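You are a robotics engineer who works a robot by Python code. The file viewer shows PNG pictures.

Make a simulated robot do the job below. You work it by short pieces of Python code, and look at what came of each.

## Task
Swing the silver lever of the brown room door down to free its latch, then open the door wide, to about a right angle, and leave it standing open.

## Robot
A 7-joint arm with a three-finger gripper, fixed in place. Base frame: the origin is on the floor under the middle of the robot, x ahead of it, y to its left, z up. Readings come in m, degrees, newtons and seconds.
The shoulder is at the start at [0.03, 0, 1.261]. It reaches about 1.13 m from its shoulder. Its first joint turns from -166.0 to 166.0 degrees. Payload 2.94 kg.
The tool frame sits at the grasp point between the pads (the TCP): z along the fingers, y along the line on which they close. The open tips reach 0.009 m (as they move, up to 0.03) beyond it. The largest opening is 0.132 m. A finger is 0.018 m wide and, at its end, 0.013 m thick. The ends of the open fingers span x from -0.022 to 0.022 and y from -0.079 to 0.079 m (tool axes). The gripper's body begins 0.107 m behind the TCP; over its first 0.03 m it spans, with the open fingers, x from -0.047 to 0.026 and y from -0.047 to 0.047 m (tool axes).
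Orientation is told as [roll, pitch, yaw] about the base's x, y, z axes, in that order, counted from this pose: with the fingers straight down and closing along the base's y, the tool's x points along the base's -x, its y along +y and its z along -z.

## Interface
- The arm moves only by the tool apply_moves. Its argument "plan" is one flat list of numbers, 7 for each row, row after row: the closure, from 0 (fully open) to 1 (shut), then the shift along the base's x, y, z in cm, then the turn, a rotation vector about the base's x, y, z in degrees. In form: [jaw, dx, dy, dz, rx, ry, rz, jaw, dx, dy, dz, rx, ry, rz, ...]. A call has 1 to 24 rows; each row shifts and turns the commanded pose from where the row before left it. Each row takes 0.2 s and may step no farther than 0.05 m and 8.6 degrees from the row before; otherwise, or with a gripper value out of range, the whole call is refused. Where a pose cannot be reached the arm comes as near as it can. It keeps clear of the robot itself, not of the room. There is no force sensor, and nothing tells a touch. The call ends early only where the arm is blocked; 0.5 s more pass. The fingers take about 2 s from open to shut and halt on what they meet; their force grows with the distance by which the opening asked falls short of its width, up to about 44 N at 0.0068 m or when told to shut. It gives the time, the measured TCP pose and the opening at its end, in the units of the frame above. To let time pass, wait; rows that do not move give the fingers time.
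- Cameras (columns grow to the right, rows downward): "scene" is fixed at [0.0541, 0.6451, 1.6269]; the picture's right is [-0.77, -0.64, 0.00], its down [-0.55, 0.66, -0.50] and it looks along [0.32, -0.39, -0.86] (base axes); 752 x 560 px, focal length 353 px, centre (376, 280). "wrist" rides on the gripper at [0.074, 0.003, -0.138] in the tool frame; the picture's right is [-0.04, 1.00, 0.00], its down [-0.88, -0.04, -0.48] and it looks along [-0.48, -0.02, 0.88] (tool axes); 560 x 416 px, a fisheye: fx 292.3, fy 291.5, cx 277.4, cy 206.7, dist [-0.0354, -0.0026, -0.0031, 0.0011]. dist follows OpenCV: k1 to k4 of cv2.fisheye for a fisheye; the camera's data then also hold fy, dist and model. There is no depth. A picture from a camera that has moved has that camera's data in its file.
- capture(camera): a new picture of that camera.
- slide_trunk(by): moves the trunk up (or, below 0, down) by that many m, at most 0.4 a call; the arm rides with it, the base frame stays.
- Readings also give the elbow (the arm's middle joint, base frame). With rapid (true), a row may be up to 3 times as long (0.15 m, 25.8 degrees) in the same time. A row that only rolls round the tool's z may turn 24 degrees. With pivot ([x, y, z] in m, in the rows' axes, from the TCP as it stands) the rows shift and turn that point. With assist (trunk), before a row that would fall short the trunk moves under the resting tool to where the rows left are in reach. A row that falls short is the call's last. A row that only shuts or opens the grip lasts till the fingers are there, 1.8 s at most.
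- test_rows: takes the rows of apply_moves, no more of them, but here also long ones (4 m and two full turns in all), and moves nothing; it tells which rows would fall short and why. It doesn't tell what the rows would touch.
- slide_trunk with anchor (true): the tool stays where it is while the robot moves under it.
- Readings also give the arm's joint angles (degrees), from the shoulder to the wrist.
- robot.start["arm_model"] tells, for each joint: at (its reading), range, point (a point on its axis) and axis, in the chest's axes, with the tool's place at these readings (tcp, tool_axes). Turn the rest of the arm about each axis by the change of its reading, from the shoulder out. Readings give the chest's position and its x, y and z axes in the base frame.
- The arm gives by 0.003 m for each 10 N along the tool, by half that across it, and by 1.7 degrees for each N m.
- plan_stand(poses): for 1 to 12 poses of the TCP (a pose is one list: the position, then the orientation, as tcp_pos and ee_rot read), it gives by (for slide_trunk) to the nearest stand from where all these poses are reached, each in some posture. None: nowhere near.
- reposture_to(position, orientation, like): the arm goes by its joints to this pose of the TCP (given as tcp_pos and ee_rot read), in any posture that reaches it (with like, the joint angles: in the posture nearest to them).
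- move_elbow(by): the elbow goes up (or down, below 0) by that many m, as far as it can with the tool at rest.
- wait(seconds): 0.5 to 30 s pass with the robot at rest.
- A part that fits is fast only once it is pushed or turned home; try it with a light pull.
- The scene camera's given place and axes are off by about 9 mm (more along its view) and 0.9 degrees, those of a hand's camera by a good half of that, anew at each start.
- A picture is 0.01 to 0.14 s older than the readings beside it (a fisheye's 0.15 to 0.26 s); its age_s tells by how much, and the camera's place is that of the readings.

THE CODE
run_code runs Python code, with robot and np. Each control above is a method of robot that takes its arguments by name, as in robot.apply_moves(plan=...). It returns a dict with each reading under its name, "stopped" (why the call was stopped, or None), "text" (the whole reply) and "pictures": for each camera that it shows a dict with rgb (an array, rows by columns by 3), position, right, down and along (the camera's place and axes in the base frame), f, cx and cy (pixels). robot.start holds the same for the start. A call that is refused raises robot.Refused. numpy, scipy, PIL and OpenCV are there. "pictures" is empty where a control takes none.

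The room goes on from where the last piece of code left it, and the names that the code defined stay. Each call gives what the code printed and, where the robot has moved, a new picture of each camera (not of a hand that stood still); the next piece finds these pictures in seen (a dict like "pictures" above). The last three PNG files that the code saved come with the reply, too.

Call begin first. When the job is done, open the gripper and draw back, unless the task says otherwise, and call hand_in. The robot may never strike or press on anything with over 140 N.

Request:
begin()

```text
The code runs in /workdir/runs/start0.
clock: 0.0
tcp_pos: [0.3127, 0.5539, 1.1183]
ee_rot: [-0.1, 0.0, 0.0]
opening: 0.1321
joint angles: [-63.0, 19.6, 23.9, 83.4, 0.0, 52.8, 63.0]
elbow: [0.1512, 0.2288, 1.6093]
trunk travel left (down, up): [-0.325, 0.215]
chest position: [0.0038, 0.0054, 1.2598]
chest axes: [[1.0, -0.0002, -0.0027], [0.0002, 1.0, -0.0051], [0.0027, 0.0051, 1.0]]
at 0 s; pictures: scene, wrist
```

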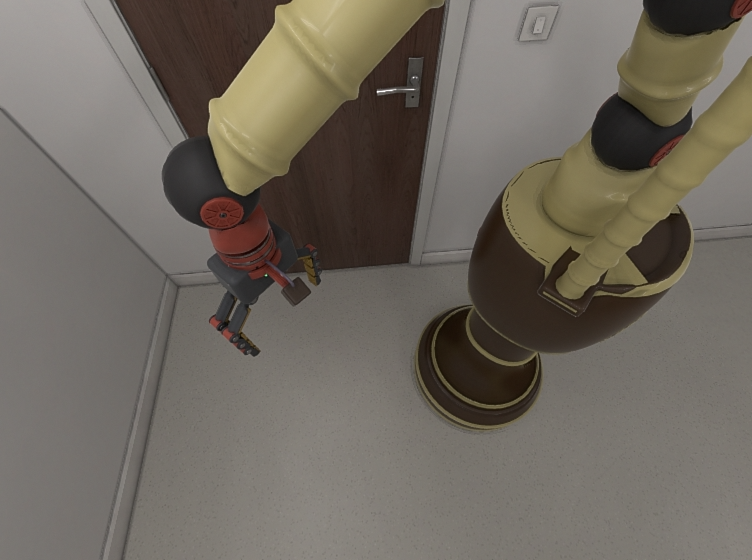

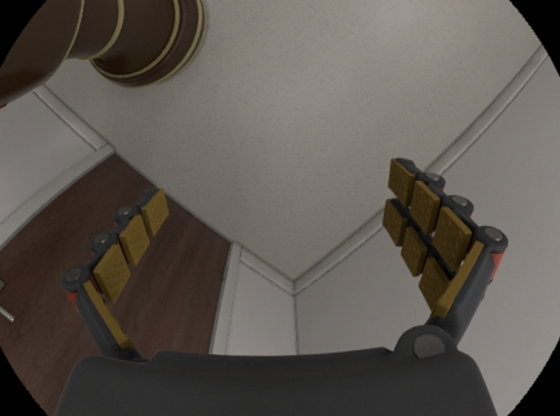

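```python
import pprint
s=robot.start
for k,v in s.items():
    if k!='pictures': print(k, v)
for c,p in s['pictures'].items():
    print(c,{k:(v if k!='rgb' else v.shape) for k,v in p.items()})
from PIL import Image
im=Image.fromarray(s['pictures']['scene']['rgb'])
im.resize((1504,1120),Image.LANCZOS).save('a.png')
im.crop((340,20,480,140)).resize((1120,960),Image.LANCZOS).save('b.png')
```

```text
stopped None
text clock: 0.0
tcp_pos: [0.3127, 0.5539, 1.1183]
ee_rot: [-0.1, 0.0, 0.0]
opening: 0.1321
joint angles: [-63.0, 19.6, 23.9, 83.4, 0.0, 52.8, 63.0]
elbow: [0.1512, 0.2288, 1.6093]
trunk travel left (down, up): [-0.325, 0.215]
chest position: [0.0038, 0.0054, 1.2598]
chest axes: [[1.0, -0.0002, -0.0027], [0.0002, 1.0, -0.0051], [0.0027, 0.0051, 1.0]]
clock 0.0
tcp_pos [0.3127, 0.5539, 1.1183]
ee_rot [-0.1, 0.0, 0.0]
opening 0.1321
joint angles [-63.0, 19.6, 23.9, 83.4, 0.0, 52.8, 63.0]
elbow [0.1512, 0.2288, 1.6093]
trunk travel left (down, up) [-0.325, 0.215]
chest position [0.0038, 0.0054, 1.2598]
chest axes [[1.0, -0.0002, -0.0027], [0.0002, 1.0, -0.0051], [0.0027, 0.0051, 1.0]]
arm_model {'at': [-62.97, 19.63, 23.86, 83.43, 0.02, 52.83, 62.97], 'range': [[-164.0, 164.0], [-84.0, 118.0], [-26.0, 95.0], [2.0, 147.0], [-164.0, 164.0], [-115.0, 115.0], [-172.0, 172.0]], 'point': [[0.0271, -0.0056, -0.1769], [0.0266, -0.0065, 0.0011], [0.0602, 0.0594, 0.2122], [0.1435, 0.2226, 0.3468], [0.203, 0.3392, 0.3015], [0.3054, 0.54, 0.1341], [0.3057, 0.5406, 0.0641]], 'axis': [[0.0027, 0.0051, -1.0], [-0.8908, 0.4544, 0.0], [-0.8908, 0.4544, 0.0], [-0.8908, 0.4544, 0.0], [0.3649, 0.7152, -0.5961], [-0.8907, 0.4547, 0.0003], [0.0043, 0.0091, -0.9999]], 'slides': [False, False, False, False, False, False, False], 'tcp': [0.3065, 0.5424, -0.1339], 'tool_axes': [[-1.0, 0.0002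, -0.0043], [0.0002, 1.0, 0.0091], [0.0043, 0.0091, -0.9999]]}
scene {'position': array([0.0541, 0.6451, 1.6269]), 'right': array([-0.7693, -0.6389,  0.    ]), 'down': array([-0.5516,  0.6642, -0.5046]), 'along': array([ 0.3223, -0.3882, -0.8634]), 'f': 353.1, 'cx': 376.0, 'cy': 280.0, 'age_s': 0.043, 'rgb': (560, 752, 3)}
wrist {'position': array([0.2409, 0.5565, 1.2557]), 'right': array([ 0.0431,  0.999 , -0.0018]), 'down': array([ 0.8798, -0.0371,  0.4741]), 'along': array([ 0.4736, -0.022 , -0.8805]), 'f': 292.3, 'cx': 277.4, 'cy': 206.7, 'fy': 291.5, 'dist': array([-0.0354, -0.0026, -0.0031,  0.0011]), 'model': 'fisheye', 'age_s': 0.219, 'rgb': (416, 560, 3)}
at 0 s; pictures: a.png, b.png
```

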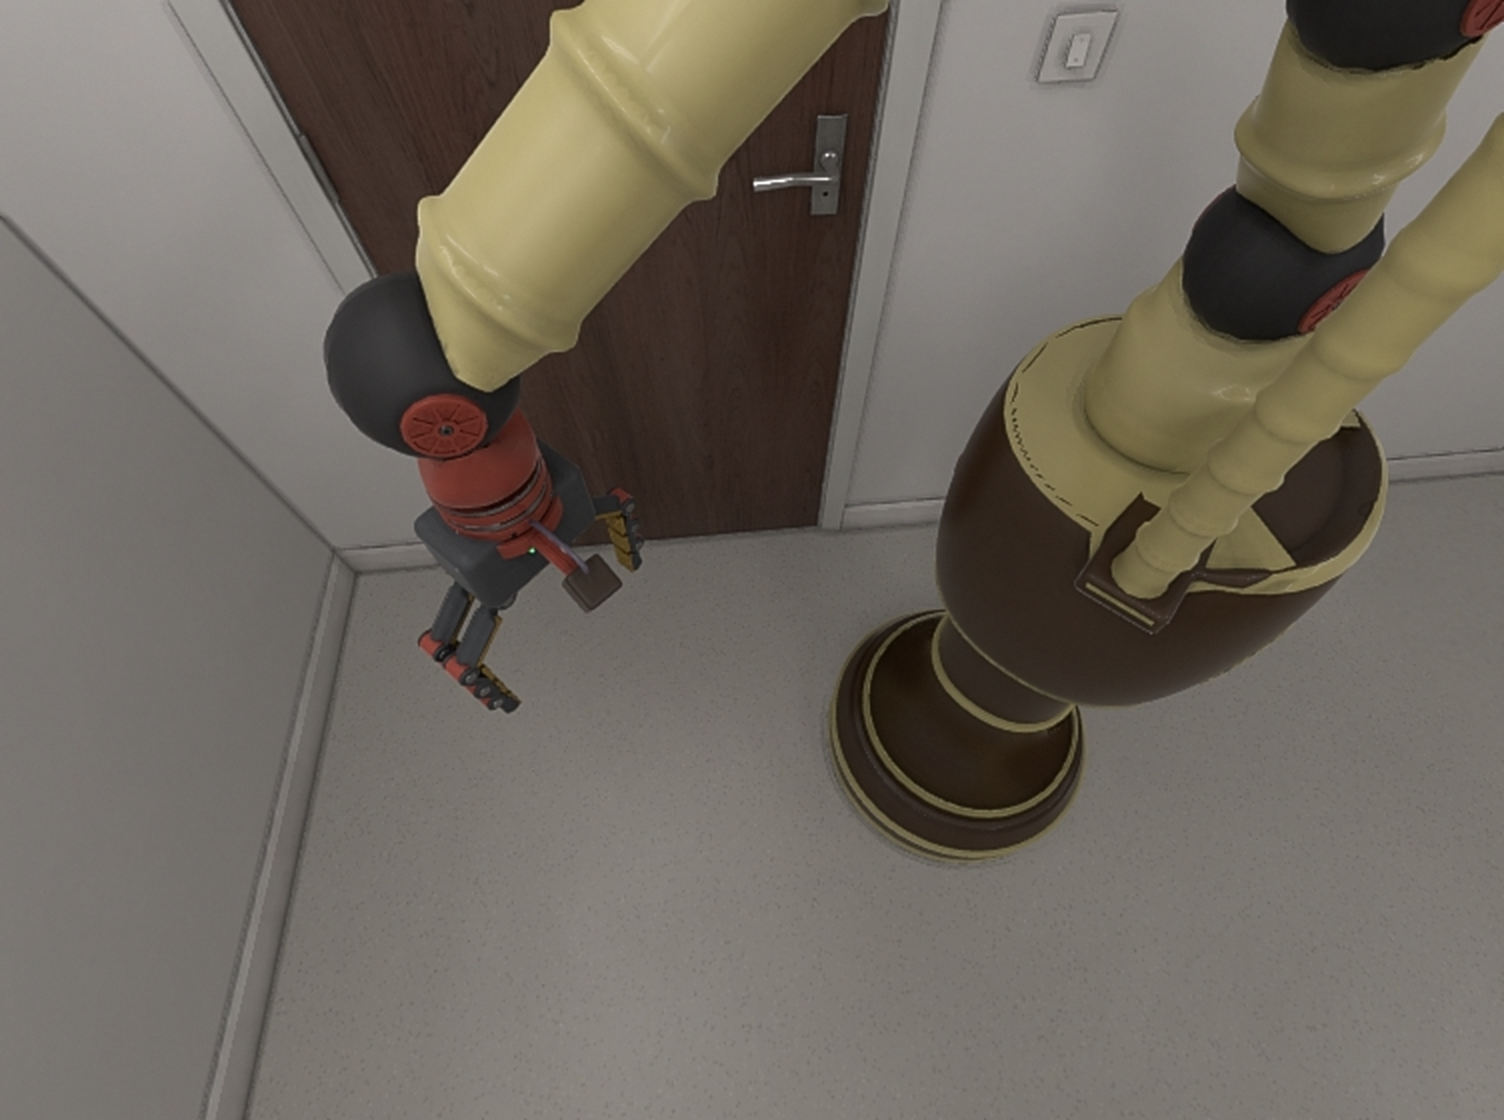

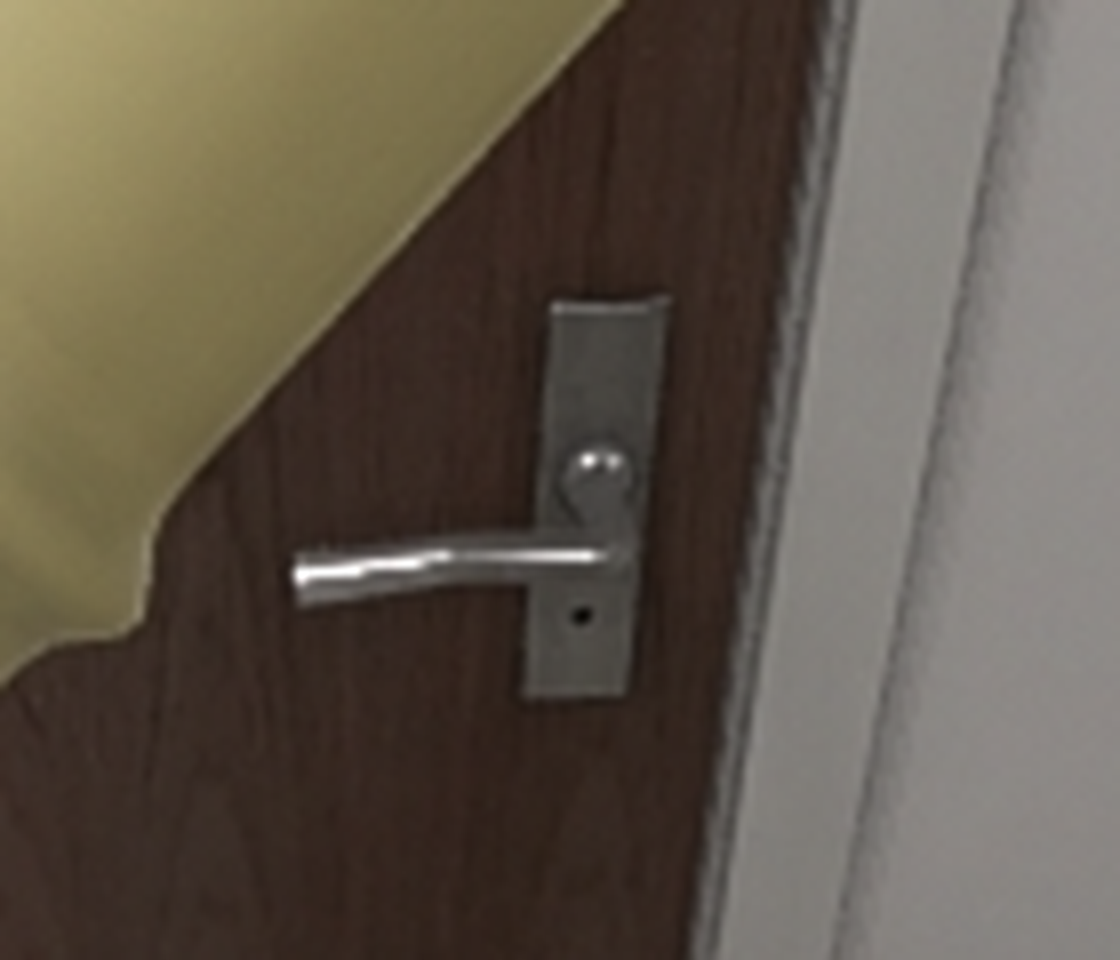

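```python
import cv2
from scipy.spatial.transform import Rotation as Rot
np.set_printoptions(precision=4,suppress=True)
def ray(p,u,v):
    if p.get('model')=='fisheye':
        K=np.array([[p['f'],0,p['cx']],[0,p['fy'],p['cy']],[0,0,1]])
        xd=(u-p['cx'])/p['f']; yd=(v-p['cy'])/p['fy']
        td=np.hypot(xd,yd); k=p['dist']; t=td
        for i in range(30):
            t=td/(1+k[0]*t**2+k[1]*t**4+k[2]*t**6+k[3]*t**8)
        d=np.array([np.sin(t)*xd/max(td,1e-9),np.sin(t)*yd/max(td,1e-9),np.cos(t)])
    else:
        d=np.array([(u-p['cx'])/p['f'],(v-p['cy'])/p['f'],1.])
    d=d[0]*np.array(p['right'])+d[1]*np.array(p['down'])+d[2]*np.array(p['along'])
    return np.array(p['position']),d/np.linalg.norm(d)
def proj(p,X):
    d=np.array(X)-np.array(p['position'])
    x,y,z=d@np.array(p['right']),d@np.array(p['down']),d@np.array(p['along'])
    if p.get('model')=='fisheye':
        r=np.hypot(x,y); t=np.arctan2(r,z);k=p['dist']
        td=t*(1+k[0]*t**2+k[1]*t**4+k[2]*t**6+k[3]*t**8)
        return np.array([p['cx']+p['f']*td*x/r,p['cy']+p['fy']*td*y/r])
    return np.array([p['cx']+p['f']*x/z,p['cy']+p['f']*y/z])
def onplane(p,u,v,P0,n):
    o,d=ray(p,u,v); n=np.array(n,float)
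    return o+d*((np.array(P0)-o)@n)/(d@n)
def floor(p,u,v,z=0): return onplane(p,u,v,[0,0,z],[0,0,1])
S0=s['pictures']['scene'];W0=s['pictures']['wrist']
for n,uv in dict(corner=(178,287),doorR=(409,263),doorBot=(325,270),skirtR=(422,265),far=(750,237),side=(123,560),base=(480,429)).items():
    print(n,floor(S0,*uv))
for n,uv in dict(corner=(294,281),doorL=(233,242),doorR=(113,154),side=(540,42)).items():
    print('w',n,floor(W0,*uv))
Image.fromarray(W0['rgb']).resize((1680,1248),Image.LANCZOS).save('a.png')
im.crop((60,0,260,200)).resize((1200,1200),Image.LANCZOS).save('b.png')
```

```text
corner [ 1.4376  0.6139 -0.    ]
doorR [ 0.5911 -0.2853  0.    ]
doorBot [0.9145 0.0421 0.    ]
skirtR [ 0.5285 -0.3204  0.    ]
far [-0.8088 -1.6794  0.    ]
side [ 0.6156  1.4128 -0.    ]
base [-0.1531  0.1975  0.    ]
w corner [1.4129 0.6005 0.    ]
w doorL [1.1193 0.2808 0.    ]
w doorR [ 0.5771 -0.2945  0.    ]
w side [-0.1321  2.1328  0.    ]
at 0 s; pictures: a.png, b.png
```

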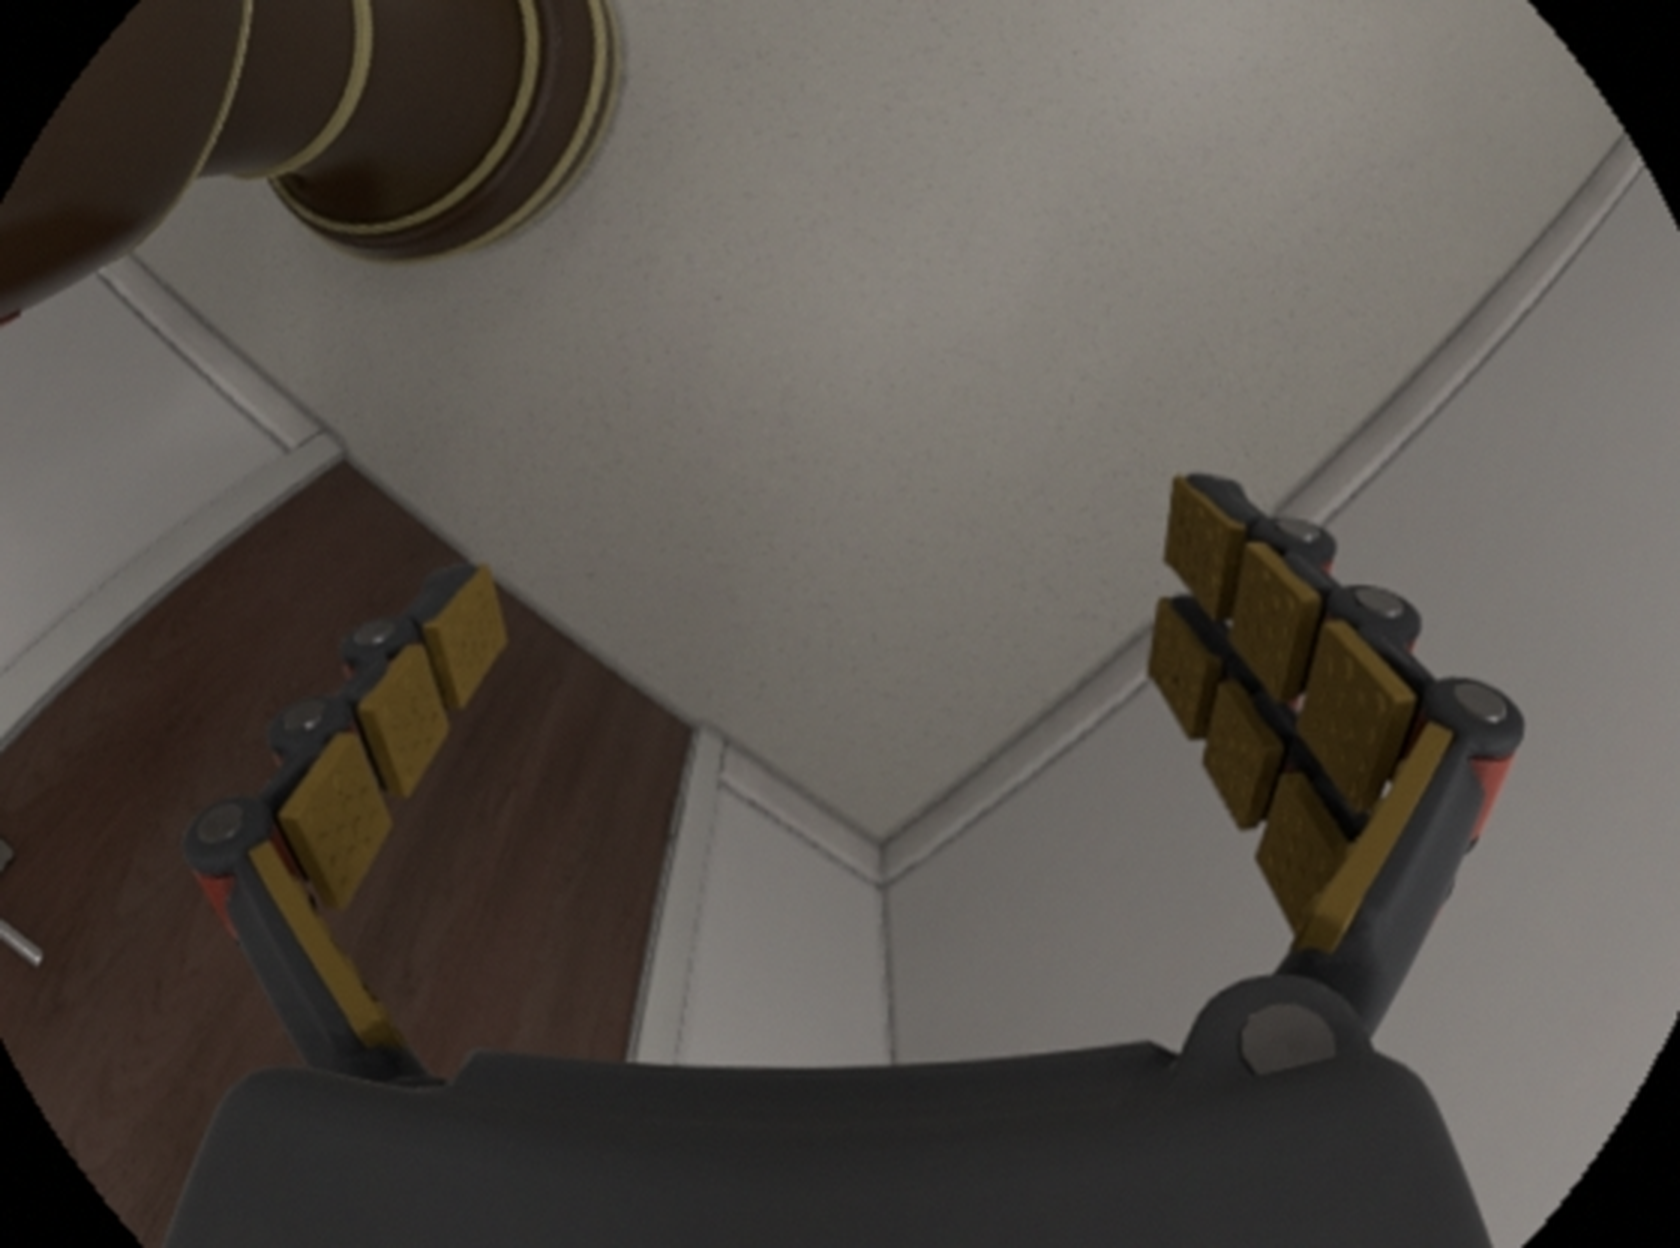

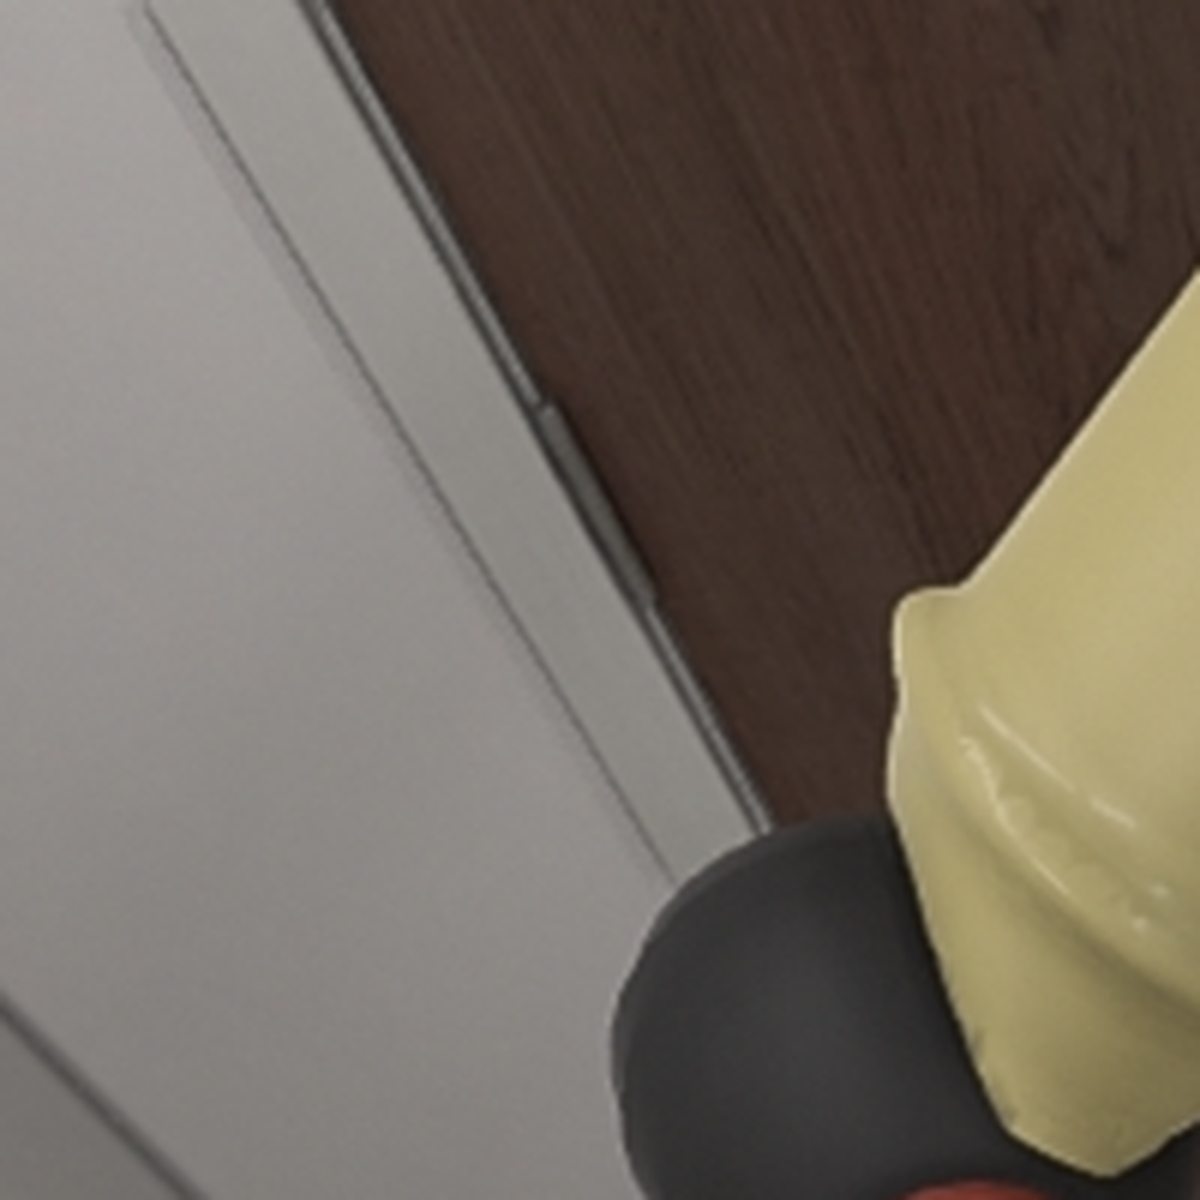

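```python
ang=np.radians(46.8)
a0=-np.array([np.cos(ang),np.sin(ang),0]); n0=np.array([-np.sin(ang),np.cos(ang),0]); ez=np.array([0,0,1.])
H=np.array([1.122,0.282,0])
def dc(X): d=np.array(X)-H; return np.array([d@a0,d@n0,d[2]])
def b2(u,v): return 340+u/8-0.5,20+v/8-0.5
for nme,uv,off in [('rose',b2(598,485),0.005),('elbow',b2(605,558),0.055),('tip',b2(297,578),0.055),('plateTR',b2(668,298),0),('plateBL',b2(525,697),0),('edge',b2(750,490),0),('hinge',(60+545/6,400/6),0.005),('hinge2',(60+650/6,610/6),0.005),('switch',(539,23),0)]:
    X=onplane(S0,*uv,H+off*n0,n0); print(nme,X,dc(X))
def tri(obs):
    A=np.zeros((3,3));b=np.zeros(3)
    for p,u,v in obs:
        o,d=ray(p,u,v);M=np.eye(3)-np.outer(d,d);A+=M;b+=M@o
    X=np.linalg.solve(A,b)
    return X,[proj(p,X)-np.array([u,v]) for p,u,v in obs]
X,e=tri([(S0,*b2(297,578)),(W0,40/3-.3,958/3-.3)]);print(X,dc(X),e)
AM=s['arm_model']
q0=np.array(AM['at']);PT=np.array(AM['point']);AX=np.array(AM['axis']);RG=np.array(AM['range'])
AX=AX/np.linalg.norm(AX,axis=1)[:,None]
T0=np.array(AM['tool_axes']).T
def fk(q,cp,cR=np.eye(3)):
    R=np.eye(3);t=np.zeros(3);pts=[]
    for i in range(7):
        pts.append(R@PT[i]+t)
        Ri=Rot.from_rotvec(AX[i]*np.radians(q[i]-q0[i])).as_matrix()
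        t=R@(PT[i]-Ri@PT[i])+t; R=R@Ri
    pts.append(R@np.array(AM['tcp'])+t)
    return np.array(pts)@cR.T+cp, cR@R@T0
print(fk(q0,np.array(s['chest position']),np.array(s['chest axes']).T))
print(np.linalg.norm(np.diff(PT,axis=0),axis=1))
print([m for m in dir(robot) if not m.startswith('_')])
```

```text
rose [ 0.6335 -0.2309  1.0196] [0.7083 0.005  1.0196]
elbow [ 0.6016 -0.1918  1.0223] [0.7016 0.055  1.0223]
tip [ 0.6786 -0.1098  1.0233] [0.5891 0.055  1.0233]
plateTR [ 0.6233 -0.249   1.082 ] [0.7284 0.     1.082 ]
plateBL [ 0.6511 -0.2194  0.933 ] [0.6879 0.     0.933 ]
edge [ 0.5961 -0.278   1.0105] [ 0.7682 -0.      1.0105]
hinge [1.1219 0.2892 1.1066] [-0.0051  0.005   1.1066]
hinge2 [1.1242 0.2917 1.0087] [-0.0086  0.005   1.0087]
switch [ 0.4088 -0.4774  1.1495] [1.0418 0.     1.1495]
[ 0.679  -0.1256  1.0098] [0.6004 0.044  1.0098] [array([3.364 , 1.9632]), array([1.915 , 3.9484])]
(array([[ 0.0304, -0.0011,  1.0829],
       [ 0.0304, -0.0011,  1.2609],
       [ 0.0646,  0.0659,  1.4715],
       [ 0.1483,  0.2297,  1.6051],
       [ 0.2077,  0.3461,  1.559 ],
       [ 0.3097,  0.546 ,  1.3903],
       [ 0.3098,  0.5463,  1.3203],
       [ 0.31  ,  0.5471,  1.1223]]), array([[-1.    ,  0.0004,  0.0016],
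       [ 0.0004,  1.    ,  0.004 ],
       [-0.0016,  0.004 , -1.    ]]))
[0.178  0.2237 0.2274 0.1385 0.2808 0.07  ]
['Refused', 'start']
at 0 s; pictures: none, as the robot has not moved
```

```python
from scipy.optimize import least_squares
RD=np.diag([-1.,1,-1])
def e2R(e): return Rot.from_euler('xyz',e,degrees=True).as_matrix()@RD
def R2e(R): return Rot.from_matrix(R@RD).as_euler('xyz',degrees=True)
def rv(ax,deg): return Rot.from_rotvec(np.array(ax,float)/np.linalg.norm(ax)*np.radians(deg)).as_matrix()
def zy(z,y):
    z=np.array(z,float);z/=np.linalg.norm(z);y=np.array(y,float);y=y-z*(y@z);y/=np.linalg.norm(y)
    return np.array([np.cross(y,z),y,z]).T
st={'r':s,'jaw':0.}
def upd(r,show=True):
    if 'tcp_pos' in r: st['r']=r
    if show: print('t',r.get('clock'),'stop',r['stopped'],'tcp',r.get('tcp_pos'),'rot',r.get('ee_rot'),'open',r.get('opening'),'q',r.get('joint angles'),'chest z',r.get('chest position',[0,0,0])[2])
    return r
def cur(): return np.array(st['r']['tcp_pos']),e2R(st['r']['ee_rot'])
def rows_between(p0,R0,p1,R1,jaw,step=0.03,astep=6):
    d=np.array(p1)-p0; w=Rot.from_matrix(R1@R0.T).as_rotvec(degrees=True)
    n=max(1,int(np.ceil(max(np.linalg.norm(d)/step,np.linalg.norm(w)/astep))))
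    return [[jaw,*(d*100/n),*(w/n)]]*n
def flat(rows): return [float(x) for r in rows for x in r]
def ik(p,R,qi,cp,w=0.002):
    def f(q):
        P,Rq=fk(q,cp)
        return np.r_[P[-1]-p,0.3*Rot.from_matrix(Rq@R.T).as_rotvec(),w*np.radians(q-qi)]
    r=least_squares(f,np.clip(qi,RG[:,0]+.01,RG[:,1]-.01),bounds=(RG[:,0],RG[:,1]))
    return r.x,np.linalg.norm(r.fun[:6])
def W(a,n,z): return H+a*a0+n*n0+z*ez
Rg=zy(-n0,ez)
pv=W(0.63,0.19,1.03)
print(pv,R2e(Rg))
cp=np.array(s['chest position'])
p0,R0=cur()
for Rv in [Rg,rv(a0,-25)@Rg]:
    print(Rv[:,2])
    rows=rows_between(p0,R0,pv,Rv,0)
    print(len(rows),robot.test_rows(plan=flat(rows))['text'])
    q=q0.copy()
    for k in np.linspace(0,1,9)[1:]:
        Rk=Rot.from_rotvec(k*Rot.from_matrix(Rv@R0.T).as_rotvec()).as_matrix()@R0
        q,e=ik(p0+k*(pv-p0),Rk,q,cp); P,_=fk(q,cp)
        print(q.round(0),round(e,4),P[3].round(2),P[5].round(2))
```

```text
[ 0.5522 -0.0472  1.03  ] [  90.     0.  -133.2]
[ 0.729  -0.6845 -0.    ]
Traceback (most recent call last):
  File "code4", line 36, in <module>
    print(len(rows),robot.test_rows(plan=flat(rows))['text'])
                    ~~~~~~~~~~~~~~~^^^^^^^^^^^^^^^^^
Refused: plan must be a list of 7 to 168 entries
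at 0 s; pictures: none, as the robot has not moved
```

```python
for Rv in [Rg,rv(a0,-25)@Rg,rv(a0,25)@Rg, zy(-n0,-ez)]:
    print(Rv[:,2],Rv[:,1])
    rows=rows_between(p0,R0,pv,Rv,0,0.1,20)
    print(len(rows),robot.test_rows(plan=flat(rows))['text'])
    q=q0.copy()
    for k in np.linspace(0,1,9)[1:]:
        Rk=Rot.from_rotvec(k*Rot.from_matrix(Rv@R0.T).as_rotvec()).as_matrix()@R0
        q,e=ik(p0+k*(pv-p0),Rk,q,cp); P,_=fk(q,cp)
        print(q.round(0),round(e,4),P[3].round(2),P[5].round(2))
```

```text
[ 0.729  -0.6845 -0.    ] [0. 0. 1.]
8 would fall short: row 4, 5, 6, 7, 8 (row 4: joint 3, 7 at its end (1 is at the shoulder); short by 0.009 m and 2.0 degrees; another posture of the arm reaches the last pose; with assist the robot looks for a place from which the rows are in reach)
[-61.   8.  32.  95. -16.  37.  86.] 0.0 [0.13 0.18 1.63] [0.28 0.46 1.37]
[-60.  -9.  50.  98. -44.  30. 122.] 0.0 [0.1  0.12 1.62] [0.25 0.38 1.34]
[-58. -27.  73.  96. -70.  34. 156.] 0.0 [0.08 0.07 1.59] [0.23 0.32 1.29]
[-54. -47.  95.  91. -81.  42. 172.] 0.0113 [0.05 0.02 1.53] [0.23 0.27 1.25]
[-45. -52.  95.  93. -80.  44. 172.] 0.0792 [0.04 0.   1.53] [0.26 0.23 1.27]
[-33. -57.  95.  94. -79.  42. 172.] 0.1448 [ 0.02 -0.01  1.53] [0.3  0.17 1.29]
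[-20. -58.  95.  92. -76.  38. 172.] 0.2071 [ 0.01 -0.01  1.53] [0.34 0.11 1.31]
[ -6. -50.  95.  81. -69.  33. 172.] 0.2633 [ 0.05 -0.    1.53] [0.4  0.04 1.32]
[ 0.6607 -0.6204 -0.4226] [ 0.3081 -0.2893  0.9063]
8 would fall short: row 5, 6, 7, 8 (row 5: joint 3, 7 at its end (1 is at the shoulder); short by 0.018 m and 4.0 degrees; another posture of the arm reaches the last pose; with assist the robot looks for a place from which the rows are in reach)
[-60.  10.  30.  94. -11.  40.  83.] 0.0 [0.14 0.18 1.63] [0.3  0.47 1.37]
[-57.  -1.  40. 101. -30.  31. 111.] 0.0 [0.12 0.14 1.63] [0.28 0.39 1.35]
[-54. -16.  57. 100. -52.  30. 142.] 0.0 [0.1  0.09 1.62] [0.27 0.33 1.32]
[-49. -29.  74.  98. -69.  34. 167.] 0.0 [0.08 0.06 1.59] [0.27 0.27 1.28]
[-42. -48.  95.  89. -69.  39. 172.] 0.0175 [0.05 0.02 1.53] [0.29 0.23 1.26]
[-30. -49.  95.  88. -66.  38. 172.] 0.0686 [0.05 0.01 1.53] [0.33 0.17 1.28]
[-17. -47.  95.  84. -63.  35. 172.] 0.1152 [0.06 0.01 1.53] [0.38 0.11 1.29]
[ -5. -40.  95.  75. -57.  32. 172.] 0.1561 [0.09 0.   1.53] [0.43 0.03 1.29]
[ 0.6607 -0.6204  0.4226] [-0.3081  0.2893  0.9063]
8 would fall short: row 4, 5, 6, 7, 8 (row 4: joint 3, 7 at its end (1 is at the shoulder); short by 0.05 m and 12.0 degrees; another posture of the arm reaches the last pose; with assist the robot looks for a place from which the rows are in reach)
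[-62.   6.  34.  96. -21.  34.  89.] 0.0 [0.12 0.17 1.63] [0.27 0.45 1.36]
[-62. -17.  62.  95. -57.  30. 130.] 0.0001 [0.09 0.1  1.61] [0.23 0.37 1.32]
[-61. -38.  87.  93. -85.  38. 164.] 0.0 [0.06 0.05 1.55] [0.2  0.3  1.26]
[-56. -49.  95.  95. -91.  46. 172.] 0.0516 [0.04 0.02 1.53] [0.2  0.26 1.24]
[-49. -58.  95. 100. -93.  49. 172.] 0.1311 [ 0.02 -0.02  1.53] [0.22 0.22 1.26]
[-38. -84.  95. 117. -95.  46. 172.] 0.2063 [-0.08 -0.09  1.5 ] [0.2  0.13 1.27]
[-27. -84.  95. 114. -93.  45. 172.] 0.283 [-0.09 -0.07  1.5 ] [0.23 0.1  1.3 ]
[-10. -84.  95. 108. -86.  36. 172.] 0.3593 [-0.11 -0.03  1.5 ] [0.27 0.04 1.33]
[ 0.729  -0.6845 -0.    ] [-0.  0. -1.]
7 every row is in reach
[-61.  20.  25.  86. -11.  57.  63.] 0.0 [0.15 0.23 1.6 ] [0.32 0.53 1.37]
[-60.  18.  27.  90. -23.  60.  64.] 0.0 [0.16 0.22 1.6 ] [0.32 0.5  1.34]
[-57.  17.  30.  94. -35.  62.  66.] 0.0 [0.17 0.21 1.6 ] [0.33 0.46 1.31]
[-54.  16.  34.  99. -49.  63.  70.] 0.0 [0.18 0.21 1.59] [0.33 0.41 1.26]
[-50.  16.  39. 102. -63.  66.  76.] 0.0 [0.2  0.21 1.57] [0.33 0.36 1.21]
[-44.  18.  44. 104. -79.  70.  83.] 0.0 [0.24 0.2  1.54] [0.34 0.3  1.15]
[-35.  22.  50. 103. -96.  79.  89.] 0.0 [0.28 0.18 1.5 ] [0.34 0.22 1.09]
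[ -23.   29.   55.  100. -114.   91.   93.] 0.0 [0.34 0.13 1.44] [0.36 0.14 1.03]
at 0 s; pictures: scene, wrist
```

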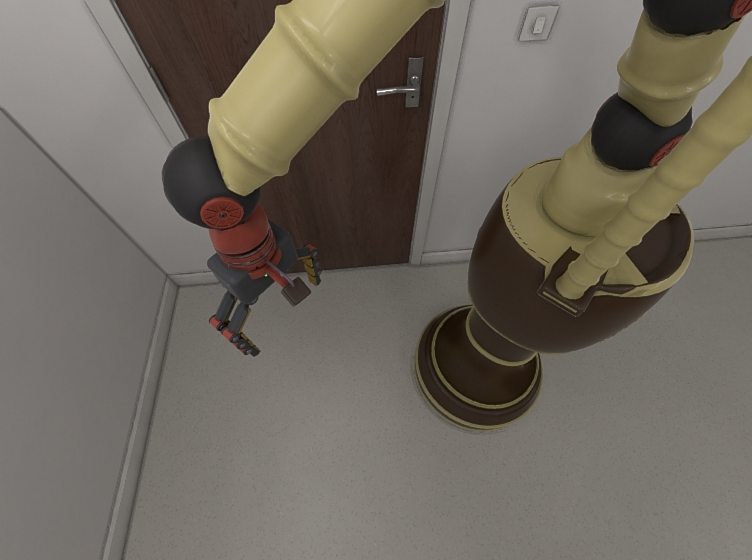

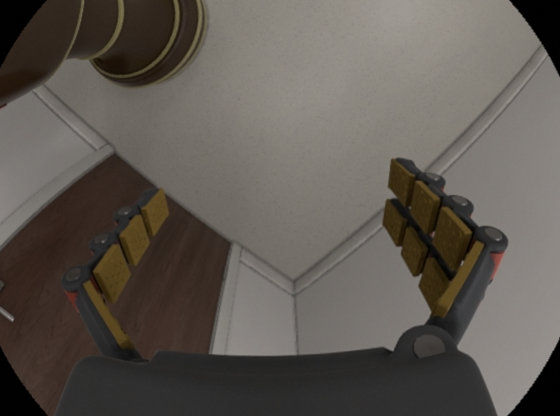

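```python
for uv in [(503,205),(515,235),(545,262),(560,160),(525,172),(693,240),(660,290),(630,296)]:
    print(floor(S0,*uv,z=1.07))
def run(rows,show=True,**kw):
    r=None
    for i in range(0,len(rows),24):
        r=upd(robot.apply_moves(plan=flat(rows[i:i+24]),**kw),show)
        if r['stopped']: print(r['text']);break
    return r
def go(p1,R1,jaw=None,step=0.03,astep=6,show=True,**kw):
    if jaw is not None: st['jaw']=jaw
    p0,R0=st.get('cmd') or cur()
    r=run(rows_between(p0,R0,np.array(p1),R1,st['jaw'],step,astep),show,**kw)
    st['cmd']=(np.array(p1,float),R1) if not r['stopped'] else None
    return r
Rd=zy(-n0,-ez)
r=go(pv,Rd,0)
print(r['text'])
```

```text
[0.174  0.0861 1.07  ]
[0.1167 0.1403 1.07  ]
[0.0423 0.1612 1.07  ]
[ 0.1417 -0.117   1.07  ]
[ 0.1848 -0.0311  1.07  ]
[-0.1572 -0.0712  1.07  ]
[-0.1439  0.0847  1.07  ]
[-0.1068  0.1313  1.07  ]
t 5.6 stop None tcp [0.5547, -0.0487, 1.0315] rot [-89.8, -0.1, 46.6] open 0.1321 q [-22.3, 27.8, 54.8, 100.4, -114.2, 91.1, 93.0] chest z 1.2639
clock: 5.6
tcp_pos: [0.5547, -0.0487, 1.0315]
ee_rot: [-89.8, -0.1, 46.6]
opening: 0.1321
joint angles: [-22.3, 27.8, 54.8, 100.4, -114.2, 91.1, 93.0]
elbow: [0.3369, 0.1249, 1.4509]
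joints allow a turn about the tool's z of: [90.0, -270.0]
trunk travel left (down, up): [-0.325, 0.215]
chest position: [0.007, 0.0031, 1.2639]
chest axes: [[1.0, -0.0001, -0.0042], [0.0001, 1.0, -0.002], [0.0042, 0.002, 1.0]]
at 6 s; pictures: scene, wrist
```

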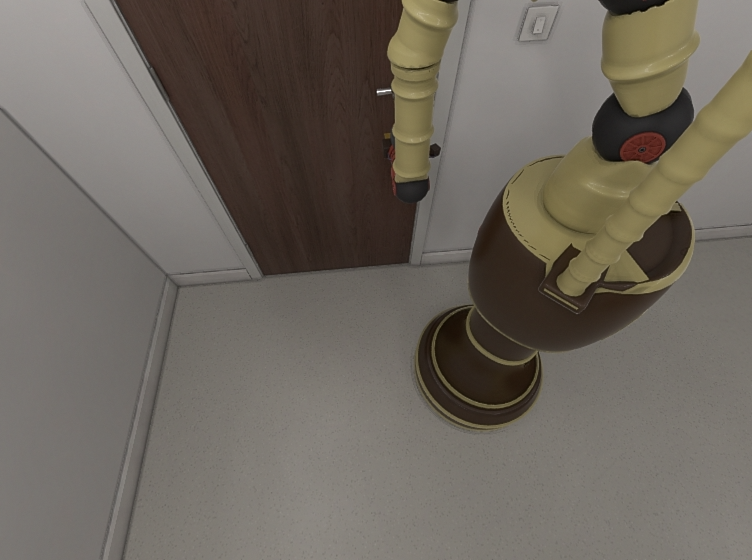

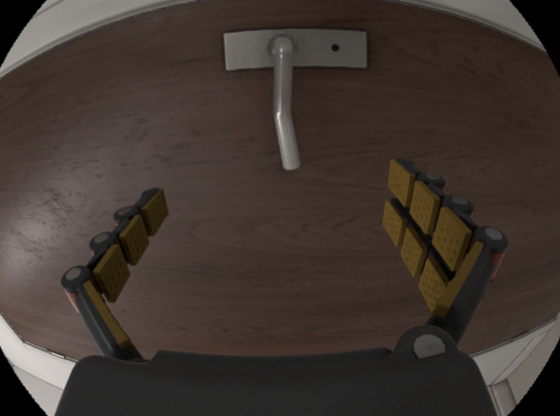

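```python
V=[seen['wrist']];S1=seen['scene']
def snap(c='wrist'):
    robot.wait(seconds=0.5)
    return robot.capture(camera=c)['pictures'][c]
go(W(0.62,0.17,1.16),rv(a0,-20)@Rd); V.append(snap())
go(W(0.62,0.17,0.92),rv(a0,10)@Rd); V.append(snap())
def crop(p,c,h=80,k=6,name='a.png',marks=[]):
    x0=int(round(c[0]))-h;y0=int(round(c[1]))-h
    I=Image.fromarray(p['rgb']).crop((x0,y0,x0+2*h,y0+2*h)).resize((2*h*k,2*h*k),Image.BICUBIC)
    A=np.array(I)
    for X in marks:
        u=(proj(p,X)-[x0,y0]+0.5)*k
        cv2.circle(A,(int(u[0]),int(u[1])),3,(0,255,0),-1)
    Image.fromarray(A).save(name); print(name,'origin',x0,y0,'k',k)
    return lambda u,v:(x0+u/k-0.5,y0+v/k-0.5)
F=[crop(p,proj(p,W(0.66,0.03,1.015)),100,5,n) for p,n in zip(V,['a.png','b.png','c.png'])]
```

```text
t 7.7 stop None tcp [0.5712, -0.0557, 1.1626] rot [-70.0, -0.2, 47.1] open 0.1321 q [-17.9, 2.3, 38.9, 118.2, -110.6, 61.3, 69.9] chest z 1.2641
t 11.1 stop None tcp [0.5734, -0.0545, 0.923] rot [-100.1, 0.2, 46.8] open 0.1321 q [-19.6, 51.6, 56.1, 79.1, -115.9, 103.2, 96.2] chest z 1.261
a.png origin 192 5 k 5
b.png origin 257 -7 k 5
c.png origin 111 2 k 5
at 12 s; pictures: scene, wrist, a.png, b.png, c.png
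```

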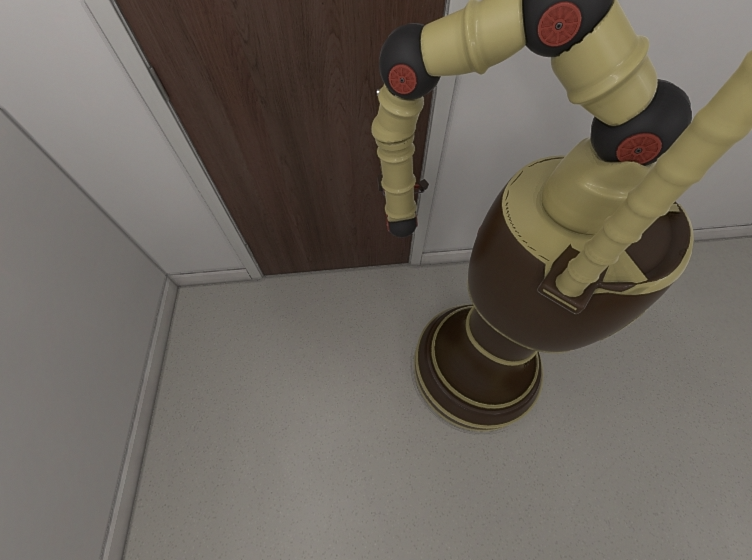

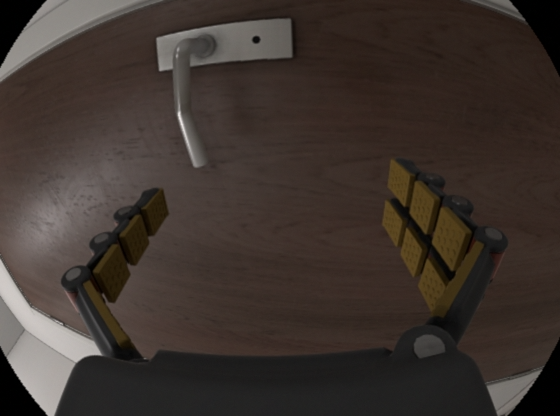

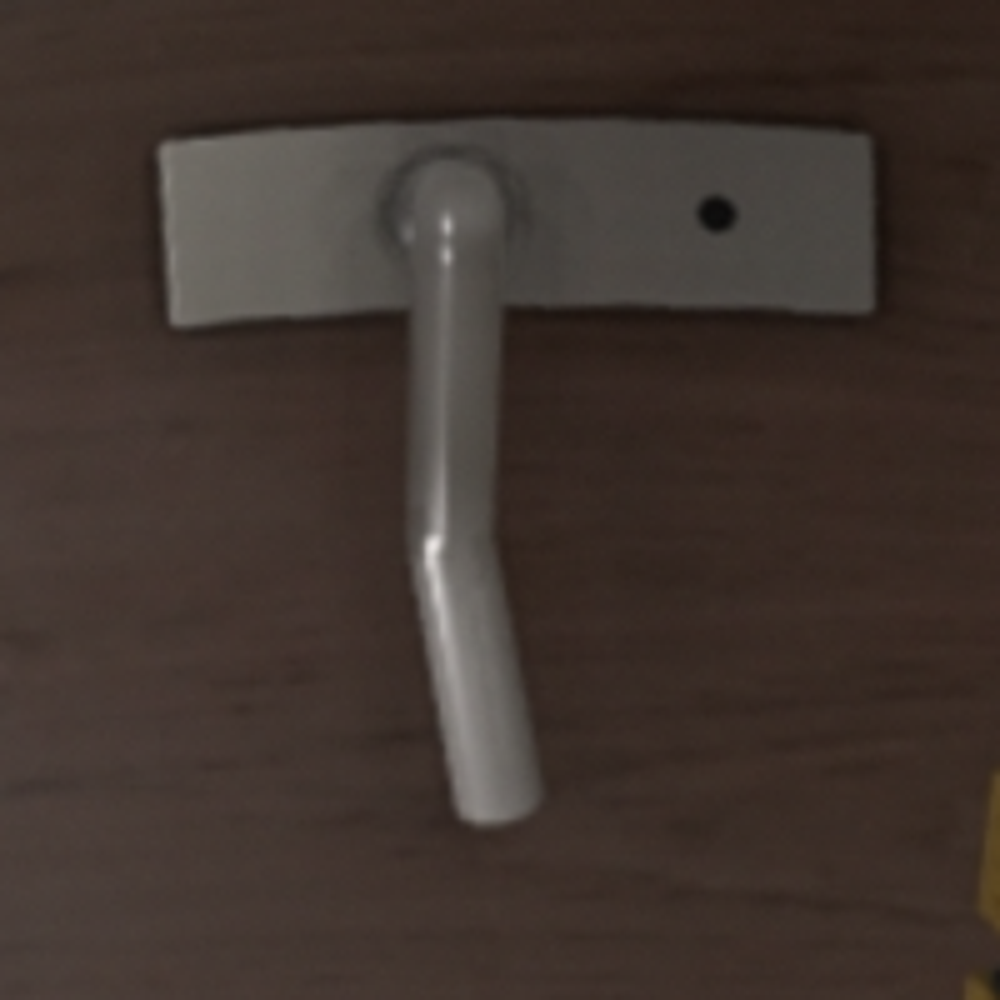

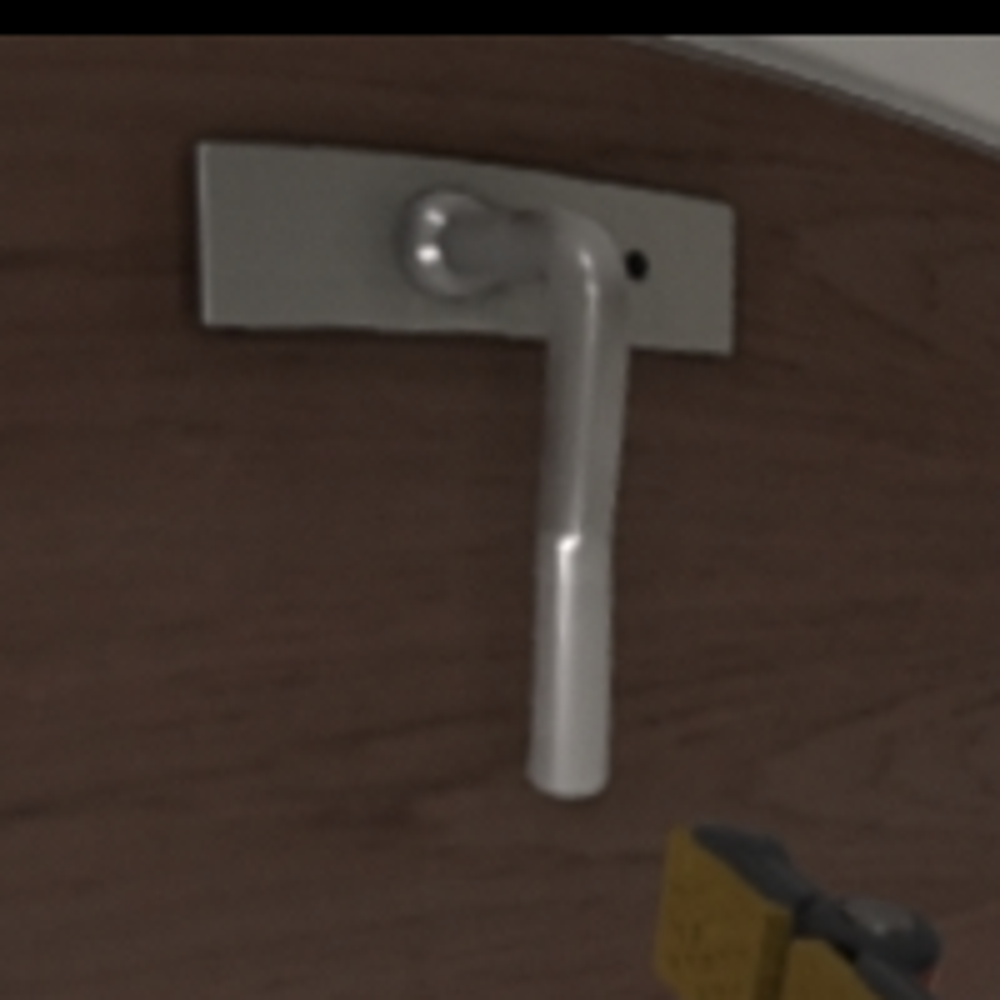

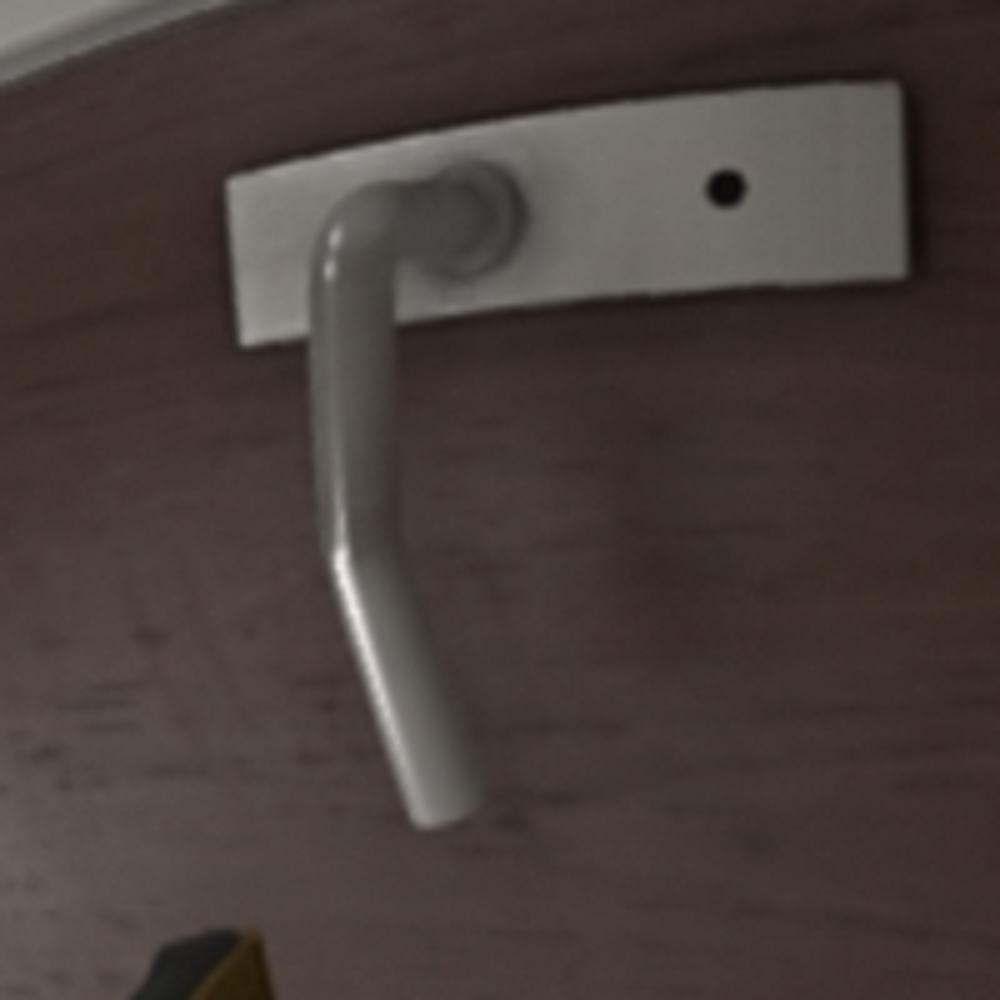

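```python
feat={'key':[(716,214),(636,265),(726,188)],
'pTR':[(161,147),(200,144),(228,182)],'pTL':[(172,325),(206,323),(243,346)],
'pBR':[(871,136),(733,207),(900,83)],'pBL':[(874,311),(730,354),(908,275)],
'tip':[(499,803),(568,778),(449,810)],'bend':[(452,550),(574,545),(364,548)],'rose':[(453,209),(456,244),(470,217)],'elb':[(458,203),(592,250),(355,222)]}
P3={}
for k,uv in feat.items():
    X,e=tri([(V[i],*F[i](*uv[i])) for i in range(3)]);P3[k]=X;print(k,X,dc(X),np.round(e,1).tolist())
im=Image.fromarray(S1['rgb']); im.crop((60,0,460,300)).resize((1600,1200),Image.LANCZOS).save('a.png')
Image.fromarray(V[0]['rgb']).resize((1680,1248),Image.LANCZOS).save('b.png')
```

```text
key [ 0.6148 -0.2299  0.9678] [0.7204 0.0193 0.9678] [[1.0, 0.1], [-0.4, -0.6], [-0.6, 0.5]]
pTR [ 0.6015 -0.2445  1.0805] [0.7401 0.0191 1.0805] [[0.3, 0.1], [-0.1, -0.7], [-0.1, 0.5]]
pTL [ 0.6291 -0.2163  1.0805] [0.7006 0.0182 1.0805] [[0.5, 0.2], [-0.2, -0.8], [-0.2, 0.4]]
pBR [ 0.6018 -0.2453  0.9333] [0.7405 0.0182 0.9333] [[1.2, -0.0], [-0.5, -0.4], [-0.7, 0.6]]
pBL [ 0.6302 -0.2171  0.9333] [0.7005 0.0168 0.9333] [[0.9, 0.3], [-0.4, -0.7], [-0.6, 0.5]]
tip [ 0.6618 -0.1162  1.0189] [0.6053 0.0629 1.0189] [[0.5, 1.3], [-0.3, -0.3], [-0.3, -0.9]]
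bend [ 0.6209 -0.1492  1.026 ] [0.6574 0.0701 1.026 ] [[0.4, -0.2], [-0.2, -0.8], [-0.2, 1.1]]
rose [ 0.6133 -0.2291  1.0214] [0.7208 0.021  1.0214] [[1.1, 0.7], [-0.5, -0.9], [-0.6, 0.3]]
elb [ 0.5791 -0.1939  1.0219] [0.7186 0.07   1.0219] [[0.9, 0.9], [-0.4, -1.5], [-0.5, 0.7]]
at 12 s; pictures: a.png, b.png
```

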